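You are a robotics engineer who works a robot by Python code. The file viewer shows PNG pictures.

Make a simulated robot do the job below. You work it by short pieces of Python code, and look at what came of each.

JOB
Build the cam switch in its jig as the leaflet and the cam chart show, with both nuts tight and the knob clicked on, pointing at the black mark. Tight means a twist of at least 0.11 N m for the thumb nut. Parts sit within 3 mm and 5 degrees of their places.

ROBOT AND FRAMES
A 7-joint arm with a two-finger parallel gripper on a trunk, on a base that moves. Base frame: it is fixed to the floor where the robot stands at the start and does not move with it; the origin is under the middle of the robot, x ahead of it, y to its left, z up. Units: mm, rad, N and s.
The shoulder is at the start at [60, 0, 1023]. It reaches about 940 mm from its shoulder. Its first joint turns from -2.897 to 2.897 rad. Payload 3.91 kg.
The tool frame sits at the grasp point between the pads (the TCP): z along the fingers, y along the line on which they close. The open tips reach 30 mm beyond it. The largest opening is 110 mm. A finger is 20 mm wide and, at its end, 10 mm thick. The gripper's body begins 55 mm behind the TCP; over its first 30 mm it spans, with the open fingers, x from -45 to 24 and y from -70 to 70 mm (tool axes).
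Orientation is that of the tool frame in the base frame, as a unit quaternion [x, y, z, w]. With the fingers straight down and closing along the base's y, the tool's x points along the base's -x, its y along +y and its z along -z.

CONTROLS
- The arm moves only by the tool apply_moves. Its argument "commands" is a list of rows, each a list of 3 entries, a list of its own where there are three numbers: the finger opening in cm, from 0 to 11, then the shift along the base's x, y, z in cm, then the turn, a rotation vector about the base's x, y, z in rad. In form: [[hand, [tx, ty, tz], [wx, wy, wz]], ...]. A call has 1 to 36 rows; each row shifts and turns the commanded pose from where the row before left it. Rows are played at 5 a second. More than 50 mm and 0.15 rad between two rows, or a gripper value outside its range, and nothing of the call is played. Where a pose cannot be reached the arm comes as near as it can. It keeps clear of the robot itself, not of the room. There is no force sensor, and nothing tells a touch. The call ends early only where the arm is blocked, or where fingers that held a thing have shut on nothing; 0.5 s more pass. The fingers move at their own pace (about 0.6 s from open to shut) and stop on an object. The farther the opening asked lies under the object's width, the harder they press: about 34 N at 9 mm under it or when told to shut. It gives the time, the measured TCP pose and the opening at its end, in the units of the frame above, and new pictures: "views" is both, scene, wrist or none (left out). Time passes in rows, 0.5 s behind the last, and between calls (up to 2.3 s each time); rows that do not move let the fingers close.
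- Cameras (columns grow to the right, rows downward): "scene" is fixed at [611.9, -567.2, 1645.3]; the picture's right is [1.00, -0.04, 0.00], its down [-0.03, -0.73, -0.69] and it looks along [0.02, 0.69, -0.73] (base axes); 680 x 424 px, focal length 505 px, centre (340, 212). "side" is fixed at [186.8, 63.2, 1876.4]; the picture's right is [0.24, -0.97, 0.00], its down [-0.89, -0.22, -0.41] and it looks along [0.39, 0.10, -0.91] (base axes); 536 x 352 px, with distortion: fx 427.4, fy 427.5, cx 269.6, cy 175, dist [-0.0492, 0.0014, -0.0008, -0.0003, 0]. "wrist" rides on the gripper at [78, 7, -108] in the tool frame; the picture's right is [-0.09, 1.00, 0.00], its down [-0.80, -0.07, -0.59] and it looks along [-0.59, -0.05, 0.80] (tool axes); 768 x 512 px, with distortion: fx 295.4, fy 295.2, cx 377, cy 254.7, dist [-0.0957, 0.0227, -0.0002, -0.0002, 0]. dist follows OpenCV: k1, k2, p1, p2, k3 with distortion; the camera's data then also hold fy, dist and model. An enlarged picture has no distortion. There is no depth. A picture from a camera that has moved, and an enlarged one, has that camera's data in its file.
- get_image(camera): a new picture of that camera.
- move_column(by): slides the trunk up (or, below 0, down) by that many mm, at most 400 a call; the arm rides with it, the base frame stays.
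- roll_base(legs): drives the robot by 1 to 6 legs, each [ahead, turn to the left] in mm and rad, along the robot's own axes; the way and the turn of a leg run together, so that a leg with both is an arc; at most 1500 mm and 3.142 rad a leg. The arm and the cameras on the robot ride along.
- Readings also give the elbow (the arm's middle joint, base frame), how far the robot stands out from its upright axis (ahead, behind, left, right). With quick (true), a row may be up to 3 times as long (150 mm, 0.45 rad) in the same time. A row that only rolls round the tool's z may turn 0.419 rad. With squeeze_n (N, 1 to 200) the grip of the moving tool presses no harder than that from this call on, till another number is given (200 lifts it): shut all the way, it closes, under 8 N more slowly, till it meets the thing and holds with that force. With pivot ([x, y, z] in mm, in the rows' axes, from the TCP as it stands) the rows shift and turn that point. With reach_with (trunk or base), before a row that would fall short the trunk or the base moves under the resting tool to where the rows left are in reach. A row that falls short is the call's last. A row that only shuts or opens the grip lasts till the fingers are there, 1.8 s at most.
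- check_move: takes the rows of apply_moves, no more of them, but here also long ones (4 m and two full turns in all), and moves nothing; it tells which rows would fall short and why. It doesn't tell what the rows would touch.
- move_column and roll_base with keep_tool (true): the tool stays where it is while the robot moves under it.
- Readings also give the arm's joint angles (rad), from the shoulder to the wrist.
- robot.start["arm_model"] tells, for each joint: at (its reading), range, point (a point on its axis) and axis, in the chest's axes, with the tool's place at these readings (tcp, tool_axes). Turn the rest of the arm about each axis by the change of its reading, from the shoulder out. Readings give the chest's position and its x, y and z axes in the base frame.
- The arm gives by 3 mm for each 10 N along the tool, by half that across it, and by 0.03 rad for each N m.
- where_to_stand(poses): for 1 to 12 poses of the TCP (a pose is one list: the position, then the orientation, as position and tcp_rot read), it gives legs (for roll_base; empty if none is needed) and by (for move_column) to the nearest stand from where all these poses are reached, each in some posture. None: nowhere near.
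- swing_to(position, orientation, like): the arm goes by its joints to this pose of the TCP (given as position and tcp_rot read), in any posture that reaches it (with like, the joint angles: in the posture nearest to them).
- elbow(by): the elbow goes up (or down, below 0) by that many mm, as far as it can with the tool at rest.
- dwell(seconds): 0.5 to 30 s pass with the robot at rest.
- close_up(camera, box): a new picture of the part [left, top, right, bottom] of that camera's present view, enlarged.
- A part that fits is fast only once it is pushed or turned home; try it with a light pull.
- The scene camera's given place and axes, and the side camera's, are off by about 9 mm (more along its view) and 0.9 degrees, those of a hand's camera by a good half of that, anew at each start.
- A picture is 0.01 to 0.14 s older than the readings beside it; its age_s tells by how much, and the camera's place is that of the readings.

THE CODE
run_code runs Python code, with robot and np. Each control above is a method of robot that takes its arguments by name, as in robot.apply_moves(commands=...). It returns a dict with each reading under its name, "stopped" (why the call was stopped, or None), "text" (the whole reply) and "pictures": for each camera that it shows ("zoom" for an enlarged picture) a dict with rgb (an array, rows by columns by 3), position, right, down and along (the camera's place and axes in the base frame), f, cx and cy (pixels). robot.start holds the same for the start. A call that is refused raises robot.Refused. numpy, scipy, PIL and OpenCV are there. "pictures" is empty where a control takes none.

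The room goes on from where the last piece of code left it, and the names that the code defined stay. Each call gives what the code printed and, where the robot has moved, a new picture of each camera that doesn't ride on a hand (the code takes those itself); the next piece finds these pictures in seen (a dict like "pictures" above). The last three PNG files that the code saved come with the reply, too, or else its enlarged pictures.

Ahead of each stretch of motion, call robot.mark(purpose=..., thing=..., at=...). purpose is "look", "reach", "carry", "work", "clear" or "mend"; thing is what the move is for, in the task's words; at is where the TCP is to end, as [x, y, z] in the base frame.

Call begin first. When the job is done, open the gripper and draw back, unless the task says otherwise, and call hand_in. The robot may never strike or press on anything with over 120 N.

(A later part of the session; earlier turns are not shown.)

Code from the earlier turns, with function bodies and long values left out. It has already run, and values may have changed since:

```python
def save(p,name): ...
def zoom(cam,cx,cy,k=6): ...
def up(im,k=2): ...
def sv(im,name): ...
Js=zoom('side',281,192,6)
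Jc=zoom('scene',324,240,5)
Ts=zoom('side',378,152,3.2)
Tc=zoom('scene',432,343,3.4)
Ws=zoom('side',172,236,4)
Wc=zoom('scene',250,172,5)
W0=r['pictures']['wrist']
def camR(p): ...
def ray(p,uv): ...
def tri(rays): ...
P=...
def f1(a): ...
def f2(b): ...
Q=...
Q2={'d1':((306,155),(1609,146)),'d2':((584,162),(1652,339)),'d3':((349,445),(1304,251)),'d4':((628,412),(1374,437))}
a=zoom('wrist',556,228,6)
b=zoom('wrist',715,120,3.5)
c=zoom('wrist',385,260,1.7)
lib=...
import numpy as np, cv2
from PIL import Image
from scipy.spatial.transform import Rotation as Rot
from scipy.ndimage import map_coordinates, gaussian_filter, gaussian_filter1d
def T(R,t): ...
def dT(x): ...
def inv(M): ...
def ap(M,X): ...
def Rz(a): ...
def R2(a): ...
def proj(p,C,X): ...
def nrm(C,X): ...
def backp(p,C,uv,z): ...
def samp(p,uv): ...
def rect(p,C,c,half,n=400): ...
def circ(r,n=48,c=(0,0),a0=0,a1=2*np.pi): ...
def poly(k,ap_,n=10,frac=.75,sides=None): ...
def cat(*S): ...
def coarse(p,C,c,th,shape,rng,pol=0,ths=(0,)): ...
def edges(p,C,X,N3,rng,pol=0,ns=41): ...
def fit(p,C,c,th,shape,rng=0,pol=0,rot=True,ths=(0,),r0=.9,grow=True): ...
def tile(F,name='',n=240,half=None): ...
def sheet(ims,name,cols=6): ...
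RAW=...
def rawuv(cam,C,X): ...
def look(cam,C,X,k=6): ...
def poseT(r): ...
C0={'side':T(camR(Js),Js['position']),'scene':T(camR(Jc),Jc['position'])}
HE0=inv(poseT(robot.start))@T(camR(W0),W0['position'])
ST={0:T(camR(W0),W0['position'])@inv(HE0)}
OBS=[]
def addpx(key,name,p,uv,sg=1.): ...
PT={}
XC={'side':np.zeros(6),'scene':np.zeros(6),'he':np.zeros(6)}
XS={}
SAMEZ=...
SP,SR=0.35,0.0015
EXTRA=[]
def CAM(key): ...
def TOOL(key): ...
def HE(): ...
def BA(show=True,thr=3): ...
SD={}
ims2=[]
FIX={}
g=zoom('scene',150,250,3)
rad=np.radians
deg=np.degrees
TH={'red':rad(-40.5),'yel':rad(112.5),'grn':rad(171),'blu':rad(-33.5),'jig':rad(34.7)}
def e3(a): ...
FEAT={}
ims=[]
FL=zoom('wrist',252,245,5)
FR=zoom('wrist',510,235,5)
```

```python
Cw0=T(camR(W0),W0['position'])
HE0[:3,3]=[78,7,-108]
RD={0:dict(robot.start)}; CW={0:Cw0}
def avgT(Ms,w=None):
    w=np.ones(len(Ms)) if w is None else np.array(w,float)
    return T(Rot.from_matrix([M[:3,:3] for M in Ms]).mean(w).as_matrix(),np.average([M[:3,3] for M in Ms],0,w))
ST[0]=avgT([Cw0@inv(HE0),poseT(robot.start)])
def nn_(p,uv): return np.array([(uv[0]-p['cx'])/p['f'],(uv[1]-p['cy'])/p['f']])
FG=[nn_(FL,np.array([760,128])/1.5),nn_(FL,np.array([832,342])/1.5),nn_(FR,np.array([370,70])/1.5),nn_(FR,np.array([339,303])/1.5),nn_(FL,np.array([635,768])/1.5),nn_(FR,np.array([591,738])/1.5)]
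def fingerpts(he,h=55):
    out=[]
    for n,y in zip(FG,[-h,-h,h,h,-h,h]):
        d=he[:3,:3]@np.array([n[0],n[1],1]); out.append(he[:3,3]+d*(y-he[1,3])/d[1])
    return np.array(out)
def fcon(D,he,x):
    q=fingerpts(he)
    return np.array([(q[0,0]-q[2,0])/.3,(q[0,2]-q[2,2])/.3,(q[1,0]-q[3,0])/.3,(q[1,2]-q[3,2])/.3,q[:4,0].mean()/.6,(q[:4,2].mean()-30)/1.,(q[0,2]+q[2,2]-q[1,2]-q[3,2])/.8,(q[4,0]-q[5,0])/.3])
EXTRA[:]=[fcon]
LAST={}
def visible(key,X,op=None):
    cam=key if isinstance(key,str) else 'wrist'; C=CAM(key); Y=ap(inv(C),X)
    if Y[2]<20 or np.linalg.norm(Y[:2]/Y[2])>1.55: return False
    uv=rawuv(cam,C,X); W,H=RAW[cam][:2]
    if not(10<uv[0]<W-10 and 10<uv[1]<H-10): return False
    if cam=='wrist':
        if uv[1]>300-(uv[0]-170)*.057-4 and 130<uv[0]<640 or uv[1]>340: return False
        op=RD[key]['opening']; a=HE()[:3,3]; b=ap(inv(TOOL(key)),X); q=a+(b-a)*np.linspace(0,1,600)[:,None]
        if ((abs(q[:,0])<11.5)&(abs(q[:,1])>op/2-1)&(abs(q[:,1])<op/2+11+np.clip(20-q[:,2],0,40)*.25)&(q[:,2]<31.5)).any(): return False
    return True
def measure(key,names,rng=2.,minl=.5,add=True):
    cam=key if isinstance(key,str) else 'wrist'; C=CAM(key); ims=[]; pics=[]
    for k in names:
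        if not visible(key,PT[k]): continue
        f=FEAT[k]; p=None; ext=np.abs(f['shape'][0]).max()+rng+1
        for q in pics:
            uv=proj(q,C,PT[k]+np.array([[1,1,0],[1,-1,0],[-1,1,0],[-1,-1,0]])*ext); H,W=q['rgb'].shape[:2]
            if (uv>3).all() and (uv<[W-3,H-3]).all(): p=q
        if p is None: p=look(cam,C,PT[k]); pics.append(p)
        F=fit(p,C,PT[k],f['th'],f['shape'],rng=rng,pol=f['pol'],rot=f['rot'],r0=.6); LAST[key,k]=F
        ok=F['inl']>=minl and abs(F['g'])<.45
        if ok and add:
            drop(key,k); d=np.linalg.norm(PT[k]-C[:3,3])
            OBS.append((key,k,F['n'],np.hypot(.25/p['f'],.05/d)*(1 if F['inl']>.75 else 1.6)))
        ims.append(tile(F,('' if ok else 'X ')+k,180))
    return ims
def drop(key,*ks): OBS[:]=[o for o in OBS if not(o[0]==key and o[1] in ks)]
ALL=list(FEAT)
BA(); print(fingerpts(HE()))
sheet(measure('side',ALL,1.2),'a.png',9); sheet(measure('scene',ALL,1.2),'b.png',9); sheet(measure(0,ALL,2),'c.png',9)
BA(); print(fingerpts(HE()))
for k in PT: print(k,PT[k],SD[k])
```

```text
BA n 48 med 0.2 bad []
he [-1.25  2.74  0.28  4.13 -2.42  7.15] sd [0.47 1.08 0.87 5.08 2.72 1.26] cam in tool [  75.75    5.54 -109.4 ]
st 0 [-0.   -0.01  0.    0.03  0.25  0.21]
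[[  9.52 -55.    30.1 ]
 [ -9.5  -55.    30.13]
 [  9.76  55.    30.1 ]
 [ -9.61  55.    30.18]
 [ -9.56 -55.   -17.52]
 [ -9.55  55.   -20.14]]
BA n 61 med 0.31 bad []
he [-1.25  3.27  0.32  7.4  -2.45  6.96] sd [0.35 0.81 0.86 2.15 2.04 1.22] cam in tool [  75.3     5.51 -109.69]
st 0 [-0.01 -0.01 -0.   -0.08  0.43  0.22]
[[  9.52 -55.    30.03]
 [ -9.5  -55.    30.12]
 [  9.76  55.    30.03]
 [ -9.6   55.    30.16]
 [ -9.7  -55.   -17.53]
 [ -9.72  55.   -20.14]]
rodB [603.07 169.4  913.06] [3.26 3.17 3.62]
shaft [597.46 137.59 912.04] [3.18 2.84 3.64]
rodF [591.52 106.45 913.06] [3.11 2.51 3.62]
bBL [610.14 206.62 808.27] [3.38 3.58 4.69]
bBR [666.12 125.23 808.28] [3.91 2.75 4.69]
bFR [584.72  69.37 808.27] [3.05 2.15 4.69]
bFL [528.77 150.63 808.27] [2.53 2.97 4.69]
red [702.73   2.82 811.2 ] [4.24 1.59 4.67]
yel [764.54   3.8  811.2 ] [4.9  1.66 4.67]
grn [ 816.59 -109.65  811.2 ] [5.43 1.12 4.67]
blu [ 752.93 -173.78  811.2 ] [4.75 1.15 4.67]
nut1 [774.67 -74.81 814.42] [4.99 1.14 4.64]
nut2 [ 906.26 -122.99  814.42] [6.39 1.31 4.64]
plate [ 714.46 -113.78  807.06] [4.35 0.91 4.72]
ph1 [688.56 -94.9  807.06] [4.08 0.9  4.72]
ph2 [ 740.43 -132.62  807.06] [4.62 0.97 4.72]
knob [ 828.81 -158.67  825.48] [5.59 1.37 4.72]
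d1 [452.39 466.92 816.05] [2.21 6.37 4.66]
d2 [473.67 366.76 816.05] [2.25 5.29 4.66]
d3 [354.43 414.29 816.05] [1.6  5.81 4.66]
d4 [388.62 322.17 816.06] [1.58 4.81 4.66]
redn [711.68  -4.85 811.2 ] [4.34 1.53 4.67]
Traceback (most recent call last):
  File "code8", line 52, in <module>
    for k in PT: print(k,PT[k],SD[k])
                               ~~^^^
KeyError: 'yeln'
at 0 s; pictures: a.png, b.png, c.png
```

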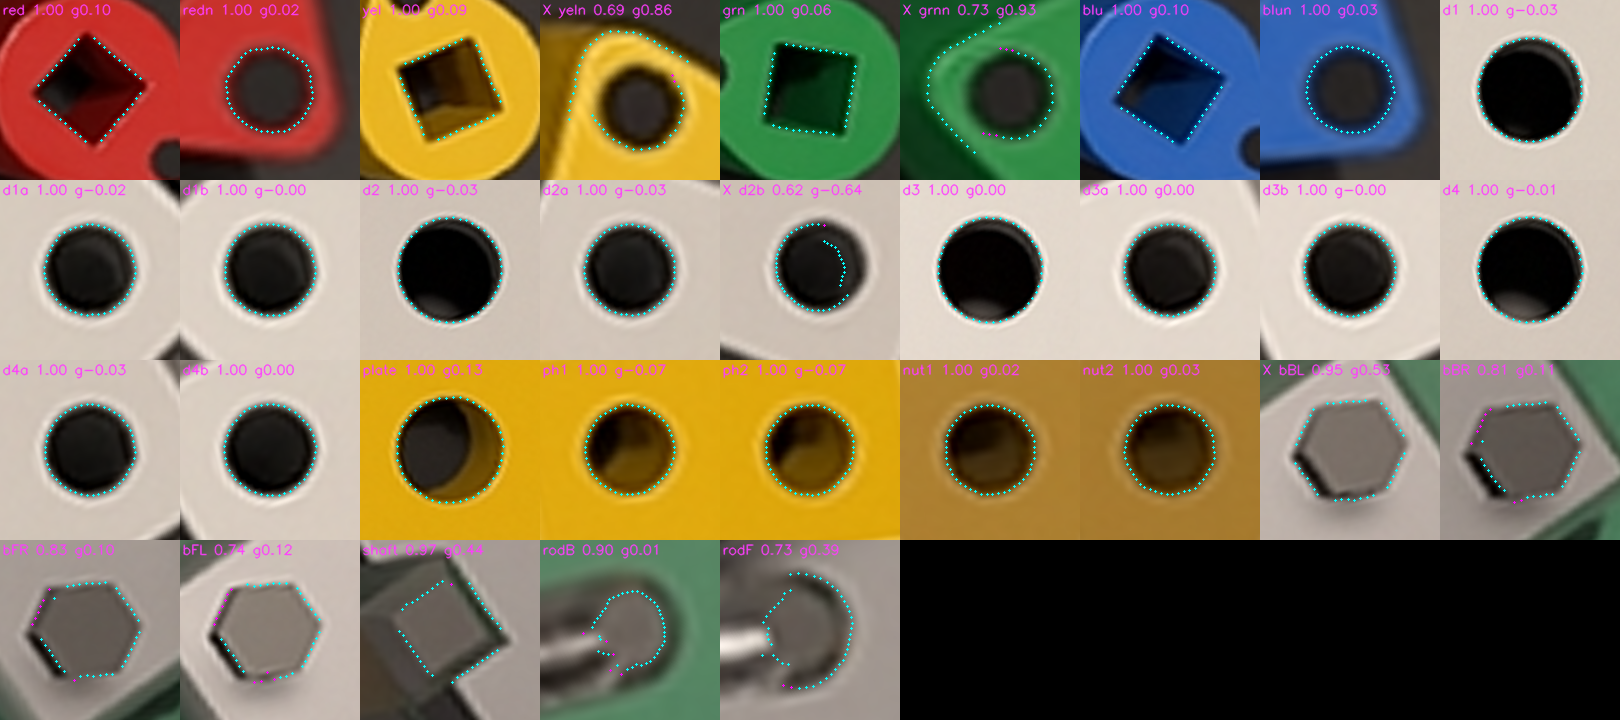

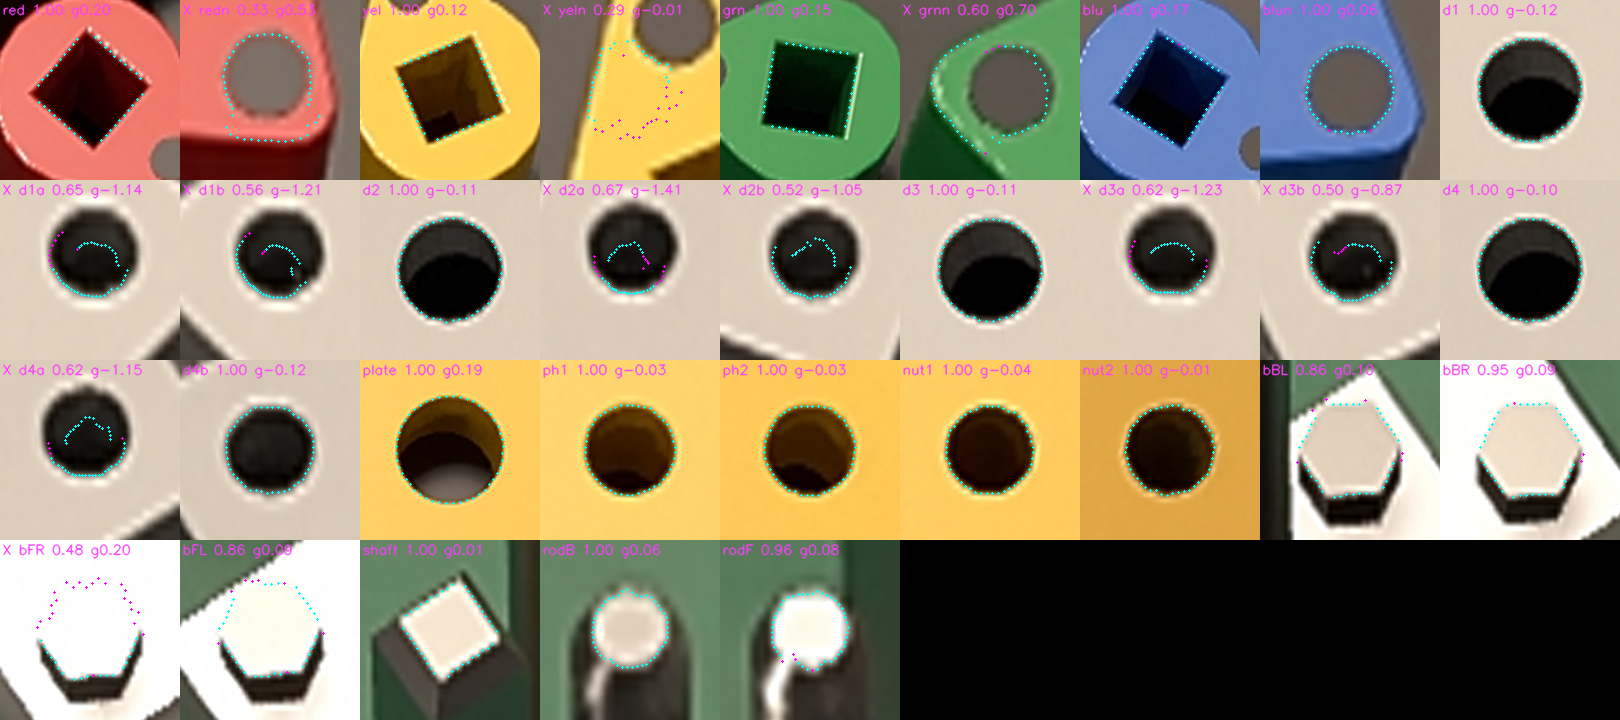

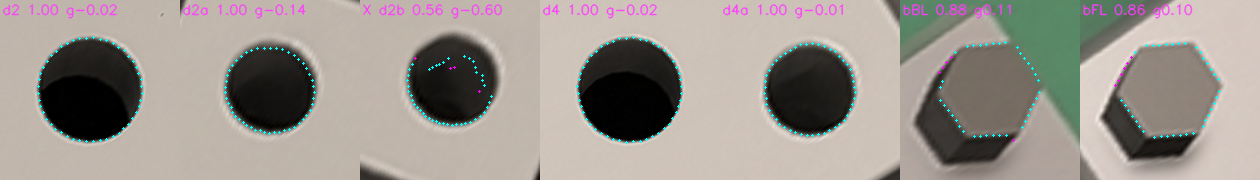

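```python
for k in ['red','yel','grn','blu']:
    FEAT[k]['shape']=poly(4,4.45); PT[k+'n']=PT[k]+11.5*e3(TH[k])
PT['d2b']=2*PT['d2']-PT['d2a']
for k in ['bBL','bBR','bFR','bFL']: FEAT[k]['shape']=poly(6,4.0,7)
FEAT['plate']['shape']=circ(6.5)
FEAT['shaft']['pol']=-1
for k in ('rodB','rodF'): FEAT[k]['pol']=-1
A=measure('side',ALL,1.5); B=measure('scene',ALL,1.5); Cc=measure(0,ALL,2)
sheet(A,'a.png',9); sheet(B,'b.png',9); sheet(Cc,'c.png',9)
BA()
for k in PT: print(k,PT[k],SD.get(k))
def ang(a,b): d=PT[b]-PT[a]; return deg(np.arctan2(d[1],d[0])).round(2),np.linalg.norm(d).round(2)
for k in ['red','yel','grn','blu']: print(k,ang(k,k+'n'),deg(LAST['side',k]['th']),deg(LAST['scene',k]['th']))
for k in ['d1','d2','d3','d4']: print(k,ang(k+'a',k+'b'))
print(ang('ph2','ph1'),ang('rodF','rodB'),ang('bFL','bBL'),ang('bFR','bBR'),ang('bFR','bFL'),deg(LAST['scene','shaft']['th']))
```

```text
BA n 75 med 0.27 bad [(('side', 'bBL'), 3.7)]
he [-1.14  3.61  0.35  9.71 -3.12  6.8 ] sd [0.34 0.8  0.86 1.98 1.99 1.21] cam in tool [  75.      5.59 -109.86]
st 0 [ 0.   -0.01 -0.    0.15  0.56  0.18]
rodB [602.43 168.95 912.47] [3.22 3.16 3.62]
shaft [596.65 137.51 911.  ] [3.15 2.83 3.63]
rodF [590.72 106.03 912.46] [3.07 2.5  3.62]
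bBL [609.18 206.08 807.9 ] [3.33 3.56 4.68]
bBR [665.08 124.74 807.91] [3.85 2.74 4.68]
bFR [583.79  68.96 807.9 ] [3.   2.13 4.68]
bFL [528.   150.32 807.9 ] [2.49 2.95 4.68]
red [701.55   2.37 810.94] [4.2  1.57 4.66]
yel [763.2    3.3  810.93] [4.84 1.64 4.66]
grn [ 815.03 -110.02  810.93] [5.38 1.09 4.66]
blu [ 751.55 -173.99  810.94] [4.7  1.12 4.66]
nut1 [773.32 -75.09 813.92] [4.94 1.11 4.63]
nut2 [ 904.51 -123.32  813.92] [6.32 1.28 4.63]
plate [ 713.24 -114.01  806.78] [4.3  0.88 4.7 ]
ph1 [687.38 -95.16 806.78] [4.04 0.87 4.7 ]
ph2 [ 739.1  -132.84  806.78] [4.58 0.94 4.7 ]
knob [ 827.25 -158.95  825.1 ] [5.53 1.34 4.71]
d1 [451.79 466.7  815.64] [2.16 6.33 4.63]
d2 [473.04 366.45 815.64] [2.19 5.26 4.63]
d3 [353.85 414.38 815.64] [1.55 5.78 4.63]
d4 [388.01 322.17 815.63] [1.53 4.79 4.63]
redn [710.4   -5.24 810.94] [4.29 1.51 4.66]
yeln [758.78  14.03 810.94] [4.8  1.73 4.66]
grnn [ 803.7  -108.07  810.94] [5.26 1.07 4.66]
blun [ 761.37 -180.32  810.94] [4.81 1.17 4.66]
d1a [483.82 466.98 815.64] [2.41 6.34 4.63]
d1b [419.75 466.36 815.64] [1.94 6.33 4.63]
d2a [460.13 395.79 815.64] [2.12 5.57 4.63]
d2b [485.95 337.06 815.64] [2.26 4.94 4.63]
d3a [364.26 444.67 815.64] [1.64 6.1  4.63]
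d3b [343.48 384.08 815.64] [1.47 5.45 4.63]
d4a [419.25 314.97 815.64] [1.71 4.71 4.63]
d4b [356.79 329.3  815.64] [1.41 4.87 4.63]
red (np.float64(-40.7), np.float64(11.67)) -41.07834540833162 -41.21035623501551
yel (np.float64(112.4), np.float64(11.6)) 112.87884550951125 112.70260185868234
grn (np.float64(170.22), np.float64(11.49)) 170.53536010916272 170.56390733400377
blu (np.float64(-32.77), np.float64(11.68)) -33.207749188232384 -33.169263559417324
d1 (np.float64(-179.45), np.float64(64.07))
d2 (np.float64(-66.27), np.float64(64.15))
d3 (np.float64(-108.93), np.float64(64.06))
d4 (np.float64(167.08), np.float64(64.08))
(np.float64(143.92), np.float64(63.99)) (np.float64(79.45), np.float64(64.01)) (np.float64(34.49), np.float64(98.48)) (np.float64(34.46), np.float64(98.58)) (np.float64(124.44), np.float64(98.65)) 34.23412720115088
at 0 s; pictures: a.png, b.png, c.png
```

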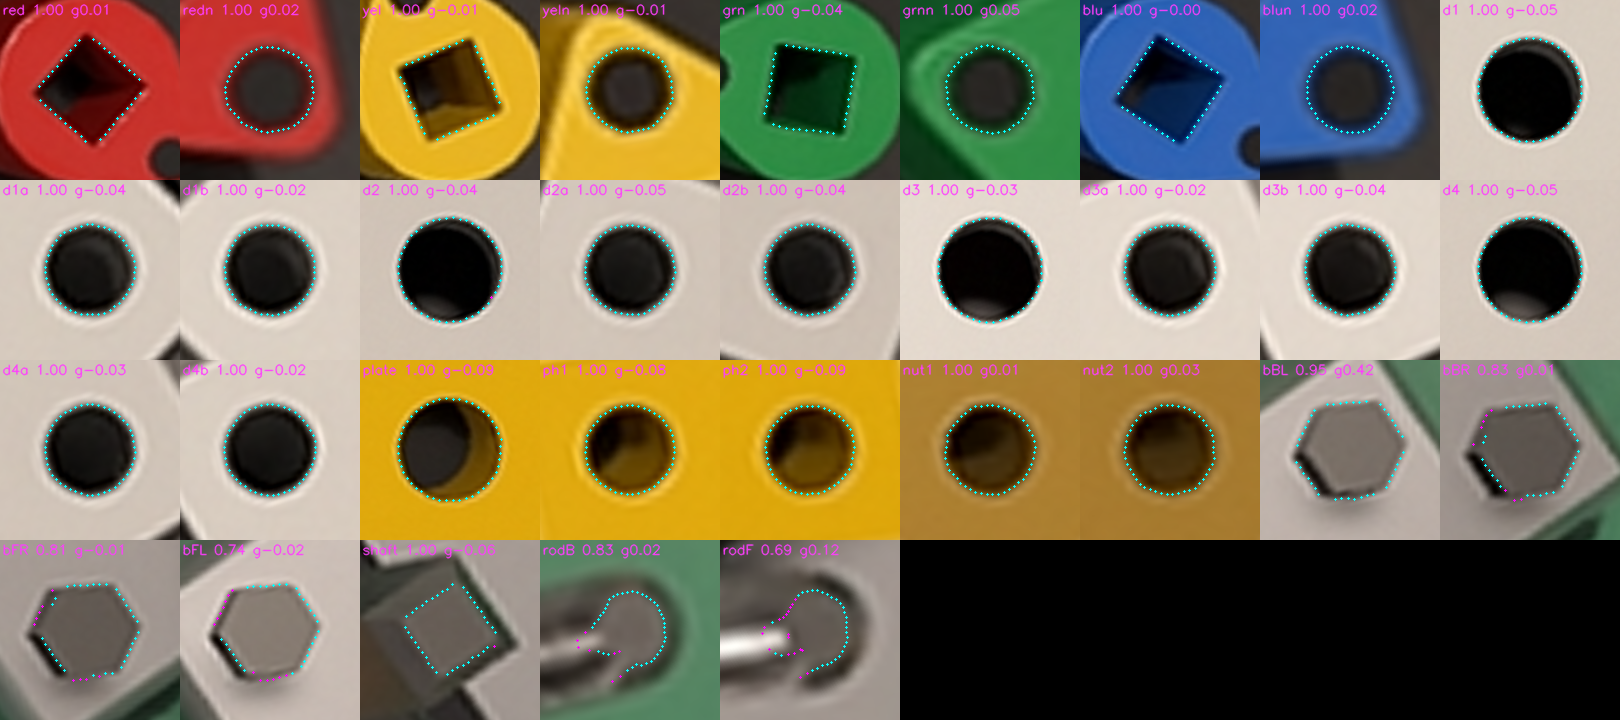

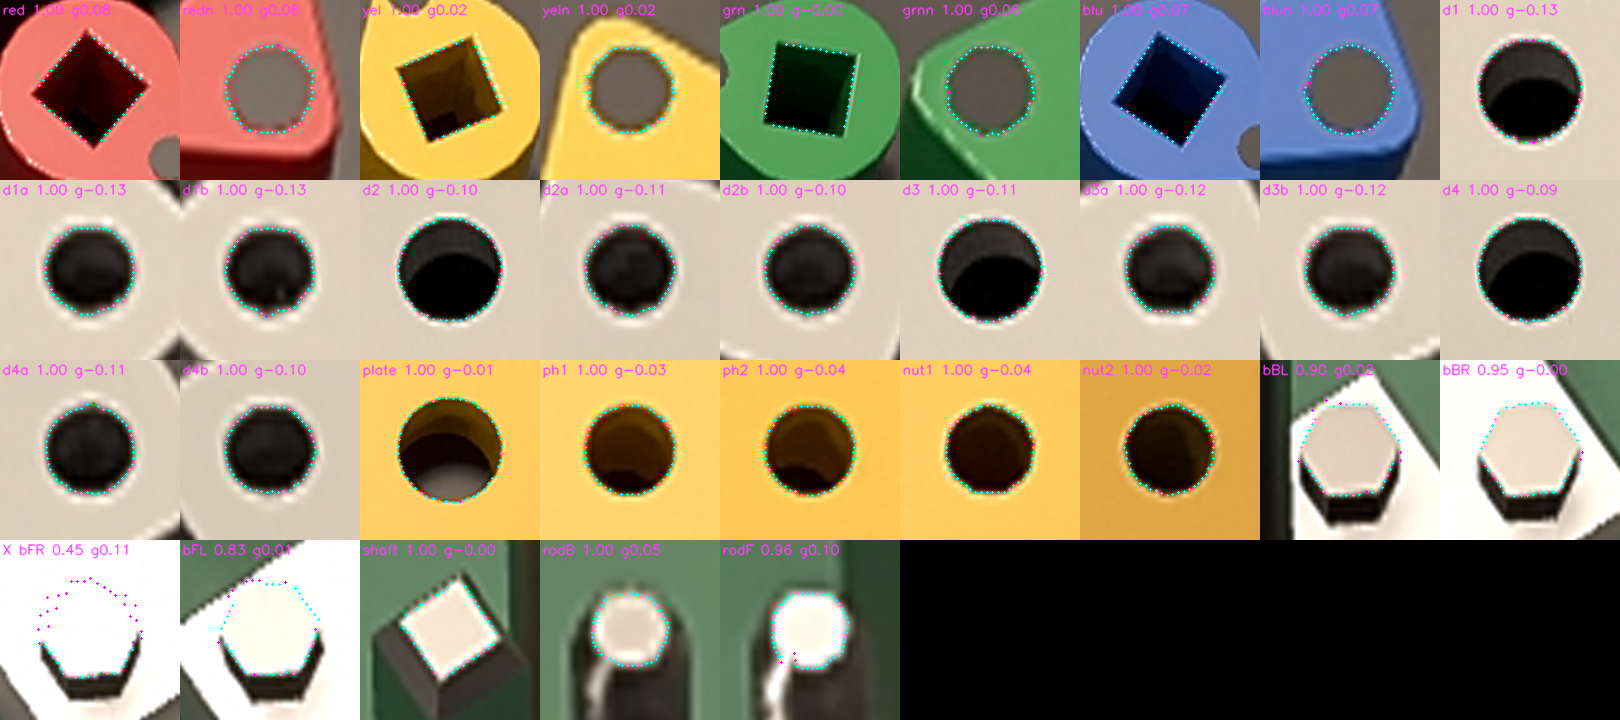

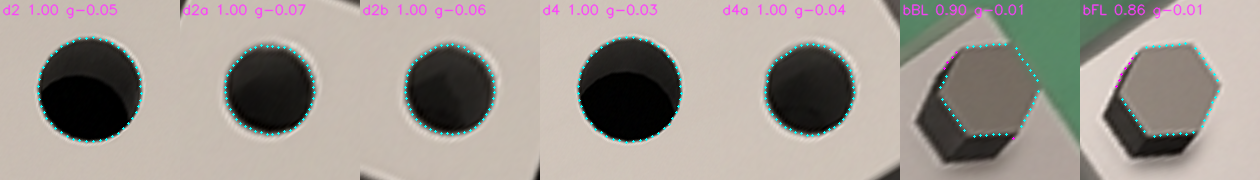

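```python
RDOWN=np.diag([-1.,1,-1])
def Rt(psi): return Rz(rad(psi))@RDOWN
def pq(p,psi): return [float(v) for v in p]+[float(v) for v in Rot.from_matrix(Rt(psi)).as_quat()]
poses=[pq([912,-124,822],0),pq([912,-124,950],0),pq([835,-160,830],-48),pq([820,-110,822],-10),pq([755,-175,822],-33),pq([705,3,822],-41),pq([453,472,825],45),pq([354,420,825],25),pq([600,140,850],-55),pq([600,140,1000],125),pq([600,140,1000],35)]
r=robot.where_to_stand(poses=poses); print(r['text'])
a1=zoom('scene',170,318,2); sv(up(a1['rgb'],2),'a.png')
a2=zoom('side',250,270,1.5); sv(up(a2['rgb'],2),'b.png')
a3=zoom('wrist',500,100,2); sv(up(a3['rgb'],1.5),'c.png')
```

```text
legs: [[300.0, 0.0]]
by: 100.0
at 0 s; pictures: scene, side, a.png, b.png, c.png
```

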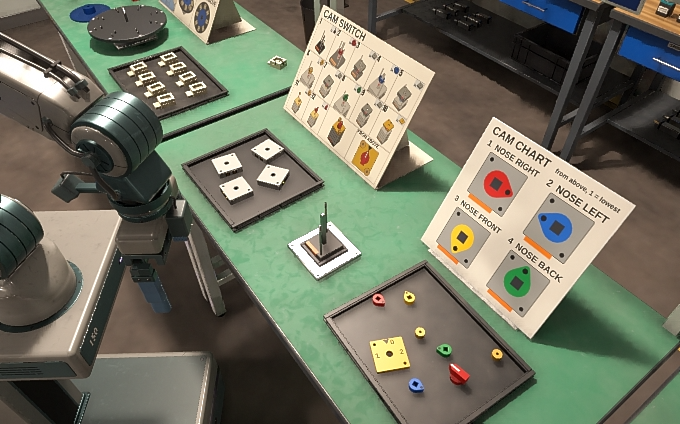

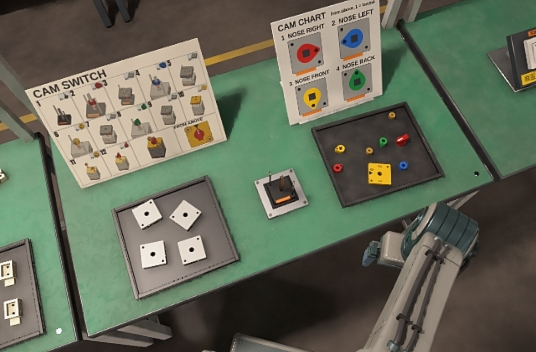

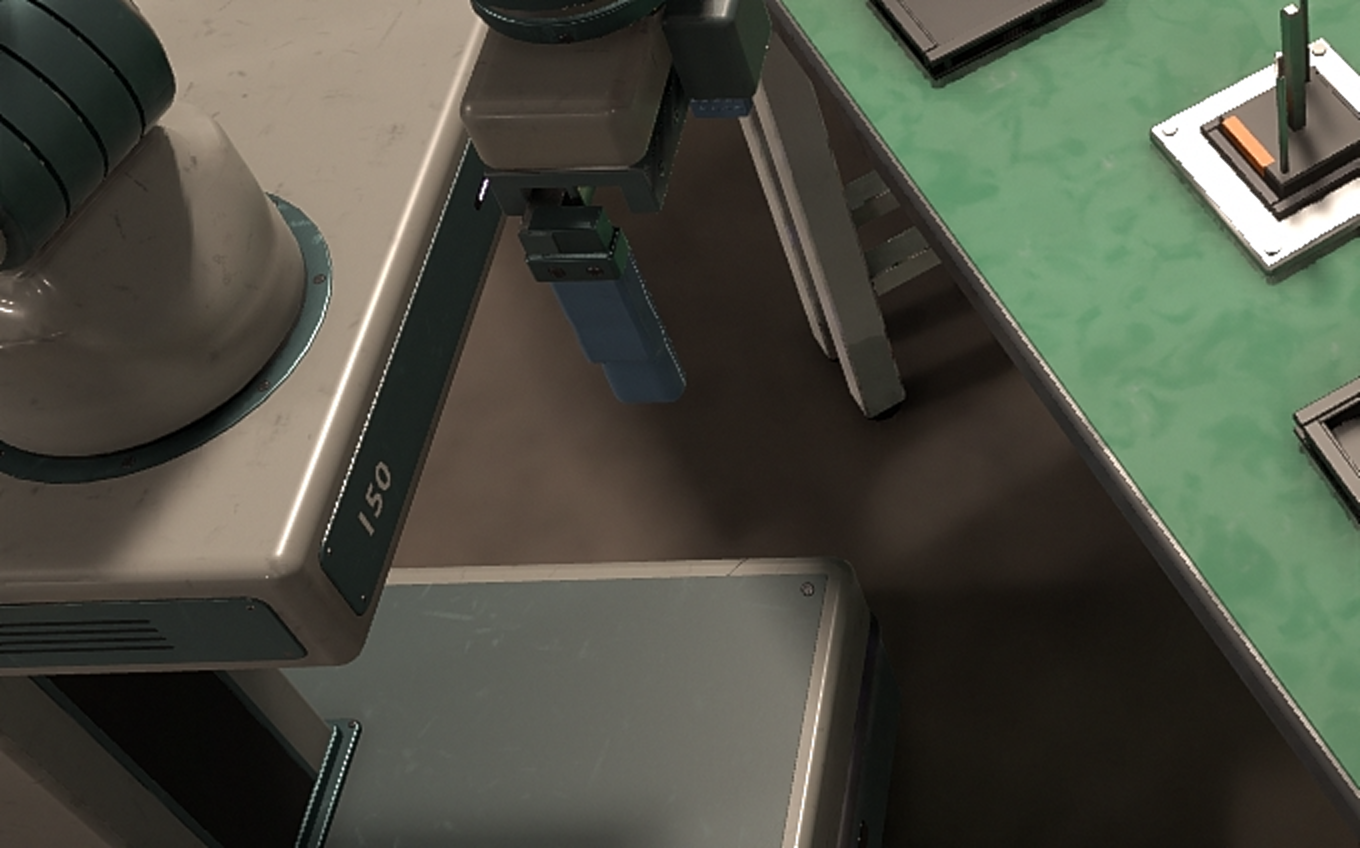

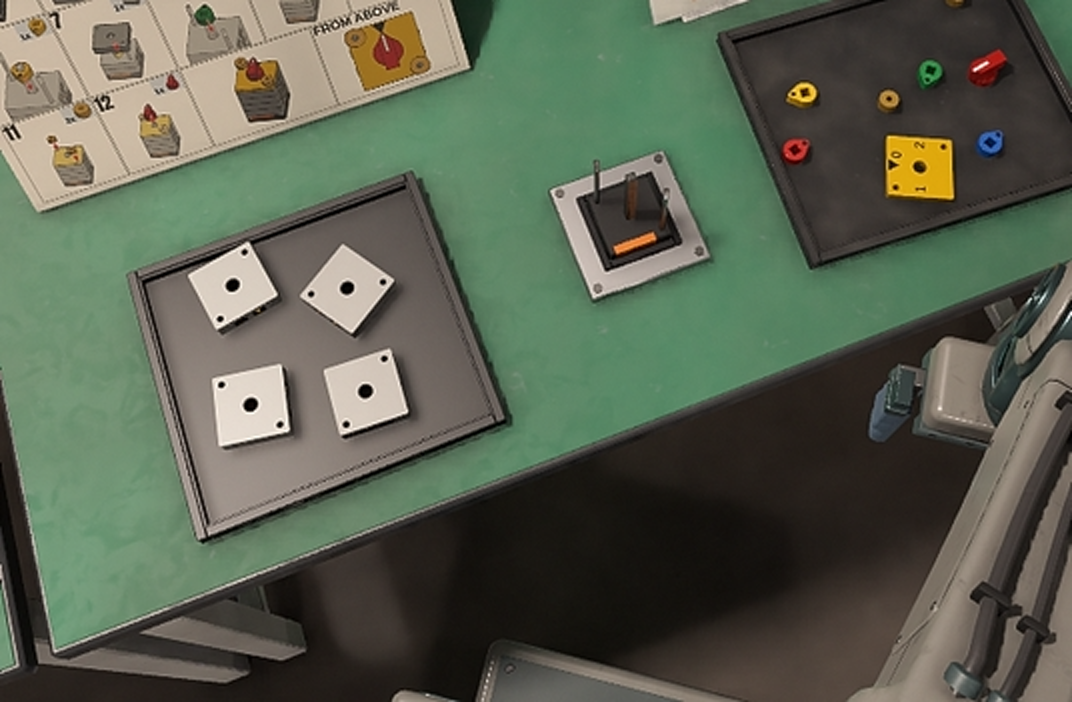

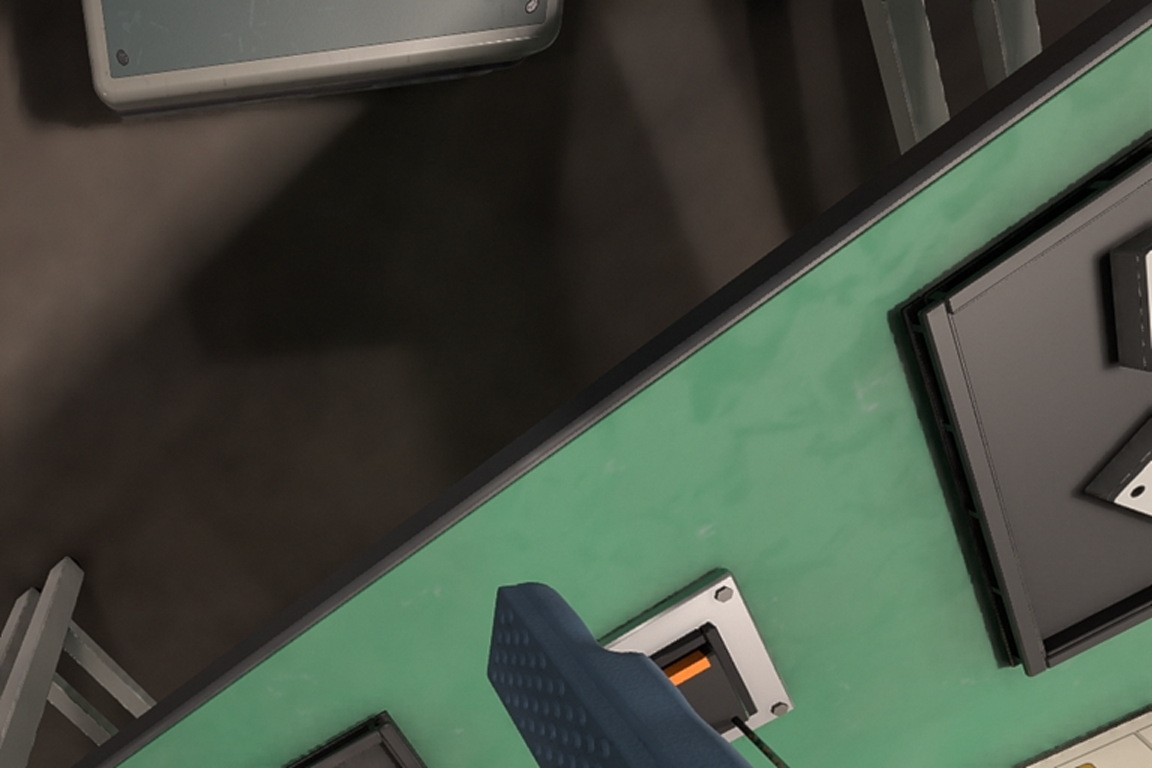

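```python
JA=rad(34.47); U=e3(JA); V=e3(JA+np.pi/2)
def uvz(X): X=np.array(X); return np.array([X@U,X@V,X[2]])
Cs,Cd=CAM('scene'),CAM('side')
def rayC(p,C,uv): d=C[:3,:3]@np.append(nn_(p,uv),1); return C[:3,3],d/np.linalg.norm(d)
for uv in [(55,655),(1060,272)]: X=backp(a2,Cd,np.array(uv)/2,793); print('edge',X,uvz(X))
for uv in [(800,50),(1350,800)]: X=backp(a1,Cs,np.array(uv)/2,793); print('edge',X,uvz(X))
for uv in [(290,575),(480,40)]: print('chest top',backp(a1,Cs,np.array(uv)/2,860))
print('chest FL',backp(a2,Cd,np.array((395,692))/2,860), backp(g,Cs,np.array((470,183))/2,860))
for z in (800,780,760,740): print('chest bottom',backp(a1,Cs,np.array((358,660))/2,z))
print('base screw',tri([rayC(a1,Cs,np.array((808,589))/2),rayC(a2,Cd,np.array((510,668))/2),rayC(a3,CAM(0),np.array((531,6))/1.5)]))
X=backp(a1,Cs,np.array((880,412))/2,0); print('leg L',X,uvz(X))
X=backp(a3,CAM(0),np.array((68,560))/1.5,0); print('leg R',X,uvz(X))
S0=robot.start['pictures']['scene']; D0=zoom('side',268,176,1.0001); sv(up(D0['rgb'],2),'a.png')
def undist(cam,uv):
    W,H,f,cx,cy,k1,k2=RAW[cam]; n0=(np.array(uv,float)-[cx,cy])/f; n=n0.copy()
    for i in range(20): r2=(n**2).sum(); n=n0/(1+k1*r2+k2*r2*r2)
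    return n
def rayN(C,n): d=C[:3,:3]@np.append(n,1); return C[:3,3],d/np.linalg.norm(d)
for nm,s_,d_ in [('chartTL',(494,117),(270.5,22)),('chartBL',(420,239),(290,126)),('chartBR',(531,338),(383,96)),('leafTR',(435,71),(198,38)),('leafTL',(323,5),(25,89)),('leafBR',(375,188),(227,139)),('leafBL',(284,107),(81,190))]:
    X=tri([rayN(Cs,undist('scene',s_)),rayN(Cd,undist('side',d_))]); print(nm,*X,uvz(X[0]))
```

```text
edge [126.6  505.93 793.  ] [390.72 345.45 793.  ]
edge [ 645.38 -254.3   793.  ] [ 388.14 -574.92  793.  ]
edge [313.62 227.29 793.  ] [387.2    9.88 793.  ]
edge [ 617.14 -211.13  793.  ] [ 389.29 -523.34  793.  ]
chest top [ 172.57 -130.95  860.  ]
chest top [167.37 177.19 860.  ]
chest FL [165.95 219.61 860.  ] [146.56 213.81 860.  ]
chest bottom [ 182.35 -139.91  800.  ]
chest bottom [ 172.   -129.88  780.  ]
chest bottom [ 161.65 -119.85  760.  ]
chest bottom [ 151.3  -109.83  740.  ]
base screw (array([214.26, 186.05, 242.84]), [0.7175804433814861, 0.2172541599639386, 0.8348505670930435])
leg L [182.96 496.99   0.  ] [432.12 306.18   0.  ]
leg R [ 777.4  -380.67    0.  ] [ 425.45 -753.82    0.  ]
chartTL [ 935.07  247.34 1060.77] [1.4646605945215125, 1.4646605945215294] [ 910.88 -325.32 1060.77]
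chartBL [805.2  159.   803.51] [0.8252320279384484, 0.8252320279384561] [ 753.82 -324.64  803.51]
chartBR [974.81 -89.79 803.43] [3.181786882476383, 3.1817868824762985] [ 752.84 -625.74  803.43]
leafTR [ 842.5   406.86 1067.16] [0.8670889513022849, 0.8670889513022946] [ 924.85 -141.41 1067.16]
leafTL [ 605.61  756.52 1064.59] [3.5272536450731944, 3.5272536450729506] [ 927.45  280.94 1064.59]
leafBR [719.93 324.07 804.6 ] [0.3524323536298254, 0.35243235362986414] [ 776.94 -140.29  804.6 ]
leafBL [480.06 675.92 799.35] [3.025438244415933, 3.025438244416062] [778.32 285.54 799.35]
at 0 s; pictures: a.png
```

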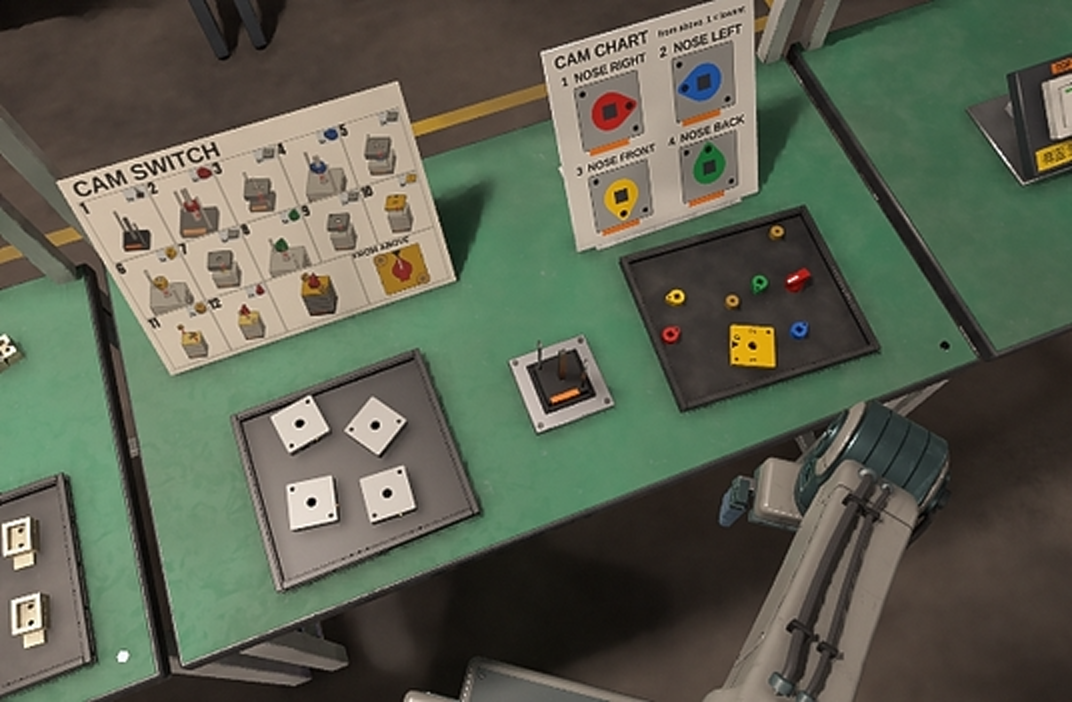

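```python
for d in (670,690,705,720):
    for z in (825,950):
        tgt=np.array([60+d,0,z]); r=robot.check_move(commands=[[11,((tgt-[392,-128,1112])/10).tolist(),[0,0,0]]]); print(d,z,r['text'])
```

```text
670 825 every row is in reach
670 950 every row is in reach
690 825 every row is in reach
690 950 every row is in reach
705 825 every row is in reach
705 950 every row is in reach
720 825 every row is in reach
720 950 every row is in reach
at 0 s; pictures: scene, side
```

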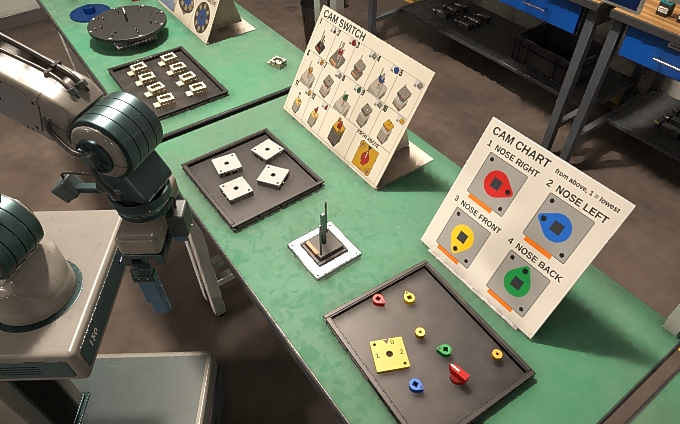

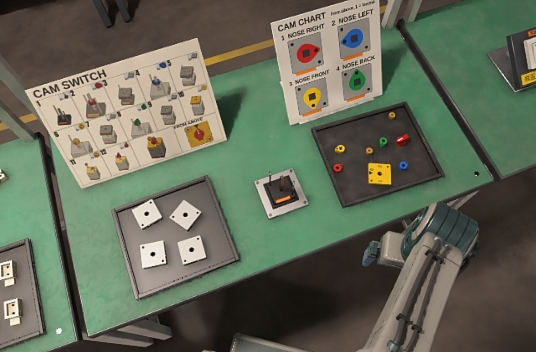

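```python
robot.mark(purpose='reach',thing='red cam',at=[560,-256,1112])
r=robot.roll_base(legs=[[15,-0.7],[183,0],[15,0.7]]); print(r['text'])
r1=robot.get_image(camera='wrist'); print(r1['text']); sv(r1['pictures']['wrist']['rgb'],'a.png'); print({k:v for k,v in r1['pictures']['wrist'].items() if k!='rgb'})
p=robot.get_image(camera='side')['pictures']['side']; print(p['position'])
```

```text
time_s: 5.4
position: [558.9, -258.1, 1111.7]
tcp_rot: [0.003, 1.0, 0.0, 0.0]
opening: 109.7
joint angles: [0.307, -0.061, -0.058, 1.99, -0.003, 1.213, -0.363]
elbow: [241.1, -136.9, 1403.6]
trunk travel left (down, up): [-468.0, 142.0]
robot x, y, heading: [172.0, -124.2, -0.008]
stands out: [442.0, 259.0, 262.0, 258.0]
chest position: [168.0, -127.0, 1022.5]
chest axes: [[1.0, -0.0056, 0.0001], [0.0056, 1.0, 0.0], [-0.0001, 0.0, 1.0]]
taken
{'position': array([ 481.9, -250.7, 1219.4]), 'right': array([0.09, 1.  , 0.  ]), 'down': array([ 0.8 , -0.08,  0.59]), 'along': array([ 0.59, -0.05, -0.8 ]), 'f': 295.4, 'cx': 377.0, 'cy': 254.7, 'fy': 295.2, 'dist': array([-0.1 ,  0.02, -0.  , -0.  ,  0.  ]), 'model': 'radial', 'age_s': 0.097}
[ 186.8   63.2 1876.4]
at 5 s; pictures: scene, side, a.png
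```

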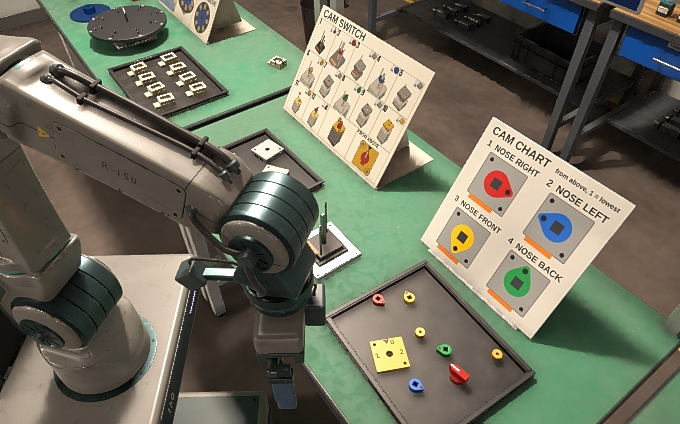

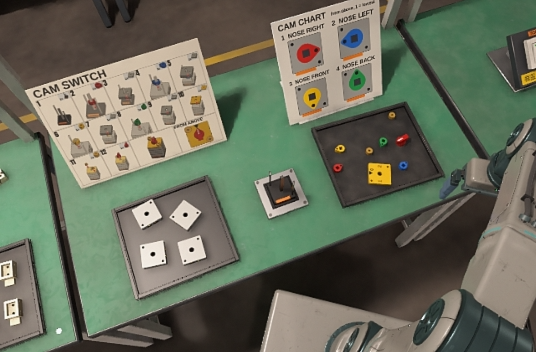

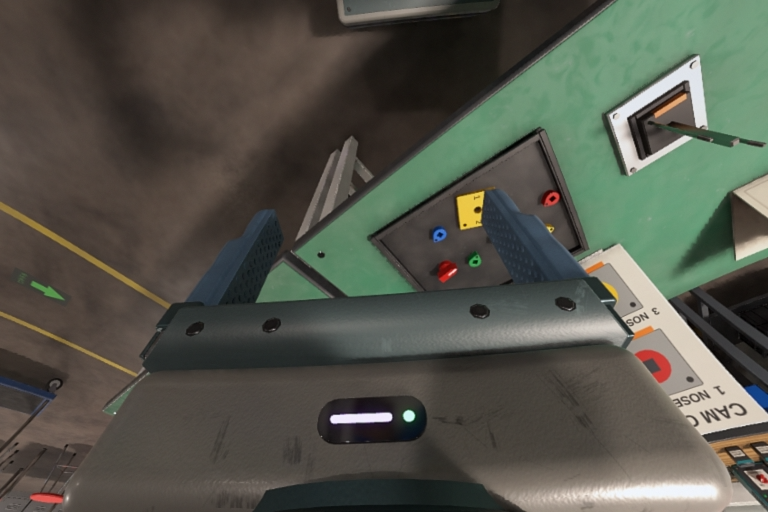

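```python
AM=robot.start['arm_model']
def FK(r):
    M=np.eye(4)
    for q,q0,pt,ax in zip(r['joint angles'],AM['at'],AM['point'],AM['axis']):
        ax=np.array(ax)/np.linalg.norm(ax); R=Rot.from_rotvec(ax*(q-q0)).as_matrix(); M=M@T(R,np.array(pt)-R@pt)
    Rc=Rot.from_matrix(np.array(r['chest axes']).T).as_matrix()
    return T(Rc,r['chest position'])@M@T(np.array(AM['tool_axes']).T,AM['tcp'])
def desc(M):
    R=M[:3,:3]; psi=deg(np.arctan2(-R[1,0],-R[0,0])); return 'p %s psi %.2f lean(mrad) %s'%(M[:3,3],psi,R[:2,2]*1e3)
CMDS={}
def station(show=True):
    global K,WP
    r=robot.get_image(camera='wrist'); WP=r['pictures']['wrist']; K=max(ST)+1
    RD[K]=dict(RL); CW[K]=T(camR(WP),WP['position'])
    Ms=[CW[K]@inv(HE0),poseT(RL),FK(RL)]; ST[K]=avgT(Ms); CMDS[K]=CMD.copy()
    if show:
        print('station',K,'open',RL['opening'],'q',RL['joint angles'],'t',RL['time_s'])
        for n,M in zip(['cam','tcp','fk ','cmd'],Ms+[CMD]): print('  ',n,desc(M))
    return K
RL=r; CMD=poseT(r)
print(desc(FK(robot.start)),'|',desc(CW[0]@inv(HE0)))
ST[0]=avgT([CW[0]@inv(HE0),poseT(robot.start),FK(robot.start)])
station()
drop('side','bBL')
ims=measure(K,['red','blu','grn','plate','bFR','bBR'],6); BA()
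ims=measure(K,ALL,1.5); sheet(ims,'a.png',9); BA()
for k in ['red','shaft','nut2','d1']: print(k,PT[k],SD[k])
print(ang('d1a','d1b'))
```

```text
p [ 392.36 -128.18 1112.98] psi 0.06 lean(mrad) [1.84 0.34] | p [ 391.42 -128.6  1113.26] psi 0.00 lean(mrad) [2. 0.]
station 1 open 109.7 q [0.307, -0.061, -0.058, 1.99, -0.003, 1.213, -0.363] t 5.4
   cam p [ 560.12 -258.17 1111.59] psi -0.36 lean(mrad) [2.45 0.18]
   tcp p [ 558.9 -258.1 1111.7] psi -0.34 lean(mrad) [0. 0.]
   fk  p [ 559.1  -256.93 1111.91] psi -0.38 lean(mrad) [0.04 0.95]
   cmd p [ 558.9 -258.1 1111.7] psi -0.34 lean(mrad) [0. 0.]
BA n 80 med 0.27 bad []
he [-0.97  3.42  0.3   8.39 -4.1   6.96] sd [0.29 0.78 0.86 1.59 1.71 1.12] cam in tool [  75.16    5.78 -109.78]
st 0 [ 0.03 -0.02  0.04 -0.11  1.28  0.6 ]
st 1 [-0.02  0.01 -0.05  0.63 -0.79 -0.37]
BA n 87 med 0.28 bad []
he [-0.93  3.42  0.31  8.38 -4.35  7.01] sd [0.28 0.77 0.86 1.4  1.63 1.12] cam in tool [  75.16    5.82 -109.78]
st 0 [ 0.03 -0.03  0.05 -0.11  1.24  0.49]
st 1 [-0.03  0.02 -0.05  0.69 -0.76 -0.21]
red [701.16   1.81 811.62] [1.26 0.86 1.82]
shaft [596.52 136.77 911.47] [1.08 1.2  1.55]
nut2 [ 903.58 -123.7   814.6 ] [1.87 0.84 1.82]
d1 [452.28 465.24 816.35] [1.34 2.33 1.84]
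(np.float64(-179.48), np.float64(63.92))
at 5 s; pictures: a.png
```

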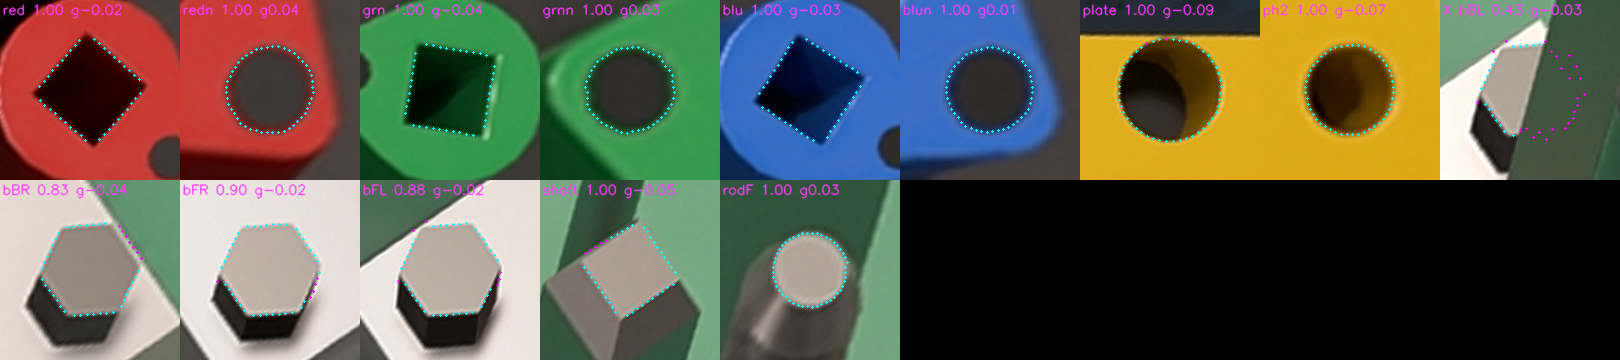

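```python
SP,SR=0.4,0.0015
def psi_of(M): return deg(np.arctan2(-M[1,0],-M[0,0]))
def plan(W,vs,blend=40,wmax=0.145,acc=0.34):
    # W: waypoints [x,y,z,psi(deg)], vs: mm per row for each leg
    W=[np.array(w,float) for w in W]; pts=[W[0]]; vv=[]
    def line(a,b,v):
        for t in np.linspace(0,1,60)[1:]: pts.append(a+(b-a)*t); vv.append(v)
    cur=W[0]; bl=blend if hasattr(blend,'__len__') else [blend]*len(W)
    for i in range(1,len(W)-1):
        l0=np.linalg.norm((W[i]-W[i-1])[:3])+1e-6; l1=np.linalg.norm((W[i+1]-W[i])[:3])+1e-6
        b=bl[i-1]; b0,b1=(b if hasattr(b,'__len__') else (b,b))
        a=W[i]+(W[i-1]-W[i])*min(b0/l0,.5 if i>1 else .9); c=W[i]+(W[i+1]-W[i])*min(b1/l1,.5 if i<len(W)-2 else .9)
        line(cur,a,vs[i-1])
        for t in np.linspace(0,1,40)[1:]: pts.append((1-t)**2*a+2*t*(1-t)*W[i]+t*t*c); vv.append(vs[i-1]*(1-t)+vs[i]*t)
        cur=c
    line(cur,W[-1],vs[-1]); pts=np.array(pts); d=np.diff(pts,axis=0)
    cost=np.maximum(np.linalg.norm(d[:,:3],axis=1)/np.array(vv),np.abs(rad(d[:,3]))/wmax)+1e-9; s=np.concatenate([[0],np.cumsum(cost)]); L=s[-1]
    n=1
    while True:
        i=np.arange(n); prof=np.minimum(1,np.minimum((i+1)*acc,(n-i)*acc))
        if prof.sum()>=L: break
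        n+=1
    q=np.concatenate([[0],np.cumsum(prof)])/prof.sum()*L
    return np.stack([np.interp(q,s,pts[:,j]) for j in range(4)],1)
CUR=np.append(TOOL(K)[:3,3],psi_of(TOOL(K))); OP=11.
def sync():
    global CUR
    M=TOOL(K); ps=psi_of(M); ps+=360*round((CUR[3]-ps)/360); CUR=np.append(M[:3,3],ps)
def mkrows(path,op=None,opspan=(0,0),lean=None):
    d=np.diff(path,axis=0); n=len(d); rows=[]
    for i,x in enumerate(d):
        o=OP if (op is None or (i+1)/n<=opspan[0]) else op
        w=np.array([0,0,rad(x[3])])
        if lean is not None: w=w+np.array(lean)/n
        rows.append([float(o),(x[:3]/10).tolist(),w.tolist()])
    return rows
def play(rows,**kw):
    global RL,CMD,CUR,OP
    for i in range(0,len(rows),36):
        ch=rows[i:i+36]; RL=robot.apply_moves(commands=ch,**kw)
        for o,t,w in ch:
            CMD=T(Rot.from_rotvec(w).as_matrix()@CMD[:3,:3],CMD[:3,3]+np.array(t)*10); CUR=CUR+np.append(np.array(t)*10,deg(w[2])); OP=o
        if RL['stopped']: print('STOPPED',RL['text']); raise RuntimeError('stopped')
    extra=[l for l in RL['text'].split('\n') if l.split(':')[0] not in RL]
    print('moved',len(rows),'rows; read',desc(poseT(RL)),'open',RL['opening'],'want',CUR,'j7',RL['joint angles'][6],extra if extra else '')
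def go(W,vs=None,op=None,opspan=(0,0),blend=40,lean=None,check=True,**kw):
    vs=vs or [45]*len(W); rows=mkrows(plan([CUR]+list(W),vs,blend),op,opspan,lean)
    if check and len(rows)>5:
        t=robot.check_move(commands=rows[:36])['text']
        if 'every row is in reach' not in t: print(t); raise RuntimeError('reach')
    play(rows,**kw)
def mark(purpose,thing,at): robot.mark(purpose=purpose,thing=thing,at=[round(float(v),1) for v in at[:3]])
TH.update(red=rad(-41.0),yel=rad(112.7),grn=rad(170.5),blu=rad(-33.1),jig=JA)
for k in ['red','yel','grn','blu']: FEAT[k]['th']=TH[k]
c=PT['red']; mark('reach','red cam',c+[0,0,24])
go([[c[0]-10,c[1]-20,c[2]+140,-36],[c[0],c[1],c[2]+65,-41]],op=4.0,blend=60)
station(); sv(WP['rgb'],'a.png')
ims=measure(K,ALL,3); sheet(ims,'b.png',9); BA()
for k in ['red','shaft','nut2','d1']: print(k,PT[k],SD[k])
print(ang('d1a','d1b'),desc(TOOL(K)))
```

```text
moved 11 rows; read p [701.5   2.  877.9] psi -40.96 lean(mrad) [-3.27 -3.05] open 40.3 want [701.16   1.81 876.62 -41.  ] j7 1.047 
station 2 open 40.3 q [-0.201, 0.567, 0.094, 1.868, -0.079, 0.714, 1.047] t 8.2
   cam p [702.71   0.58 876.46] psi -40.92 lean(mrad) [-1.32 -4.13]
   tcp p [701.5   2.  877.9] psi -40.96 lean(mrad) [-3.27 -3.05]
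   fk  p [701.82   2.4  877.03] psi -40.86 lean(mrad) [-3.39 -2.27]
   cmd p [700.66   1.42 876.53] psi -41.00 lean(mrad) [0. 0.]
BA n 89 med 0.29 bad []
he [-0.87  3.24  0.14  8.27 -4.81  7.4 ] sd [0.26 0.76 0.85 1.36 1.45 1.01] cam in tool [  75.39    5.89 -109.81]
st 0 [-0.17 -0.25 -0.01  0.01  0.75  1.18]
st 1 [ 0.15  0.07 -0.09  0.42 -0.38 -0.28]
st 2 [ 0.12  0.12  0.08 -0.11  0.15 -0.16]
red [699.72   0.6  813.75] [0.58 0.42 1.27]
shaft [595.71 134.98 913.08] [0.68 0.55 1.21]
nut2 [ 901.01 -124.47  816.72] [0.7  0.6  1.29]
d1 [452.44 461.9  818.42] [1.03 1.11 1.32]
(np.float64(-179.53), np.float64(63.6)) p [702.     1.83 877.04] psi -40.90 lean(mrad) [-2.7  -2.97]
at 8 s; pictures: scene, side, a.png, b.png
```

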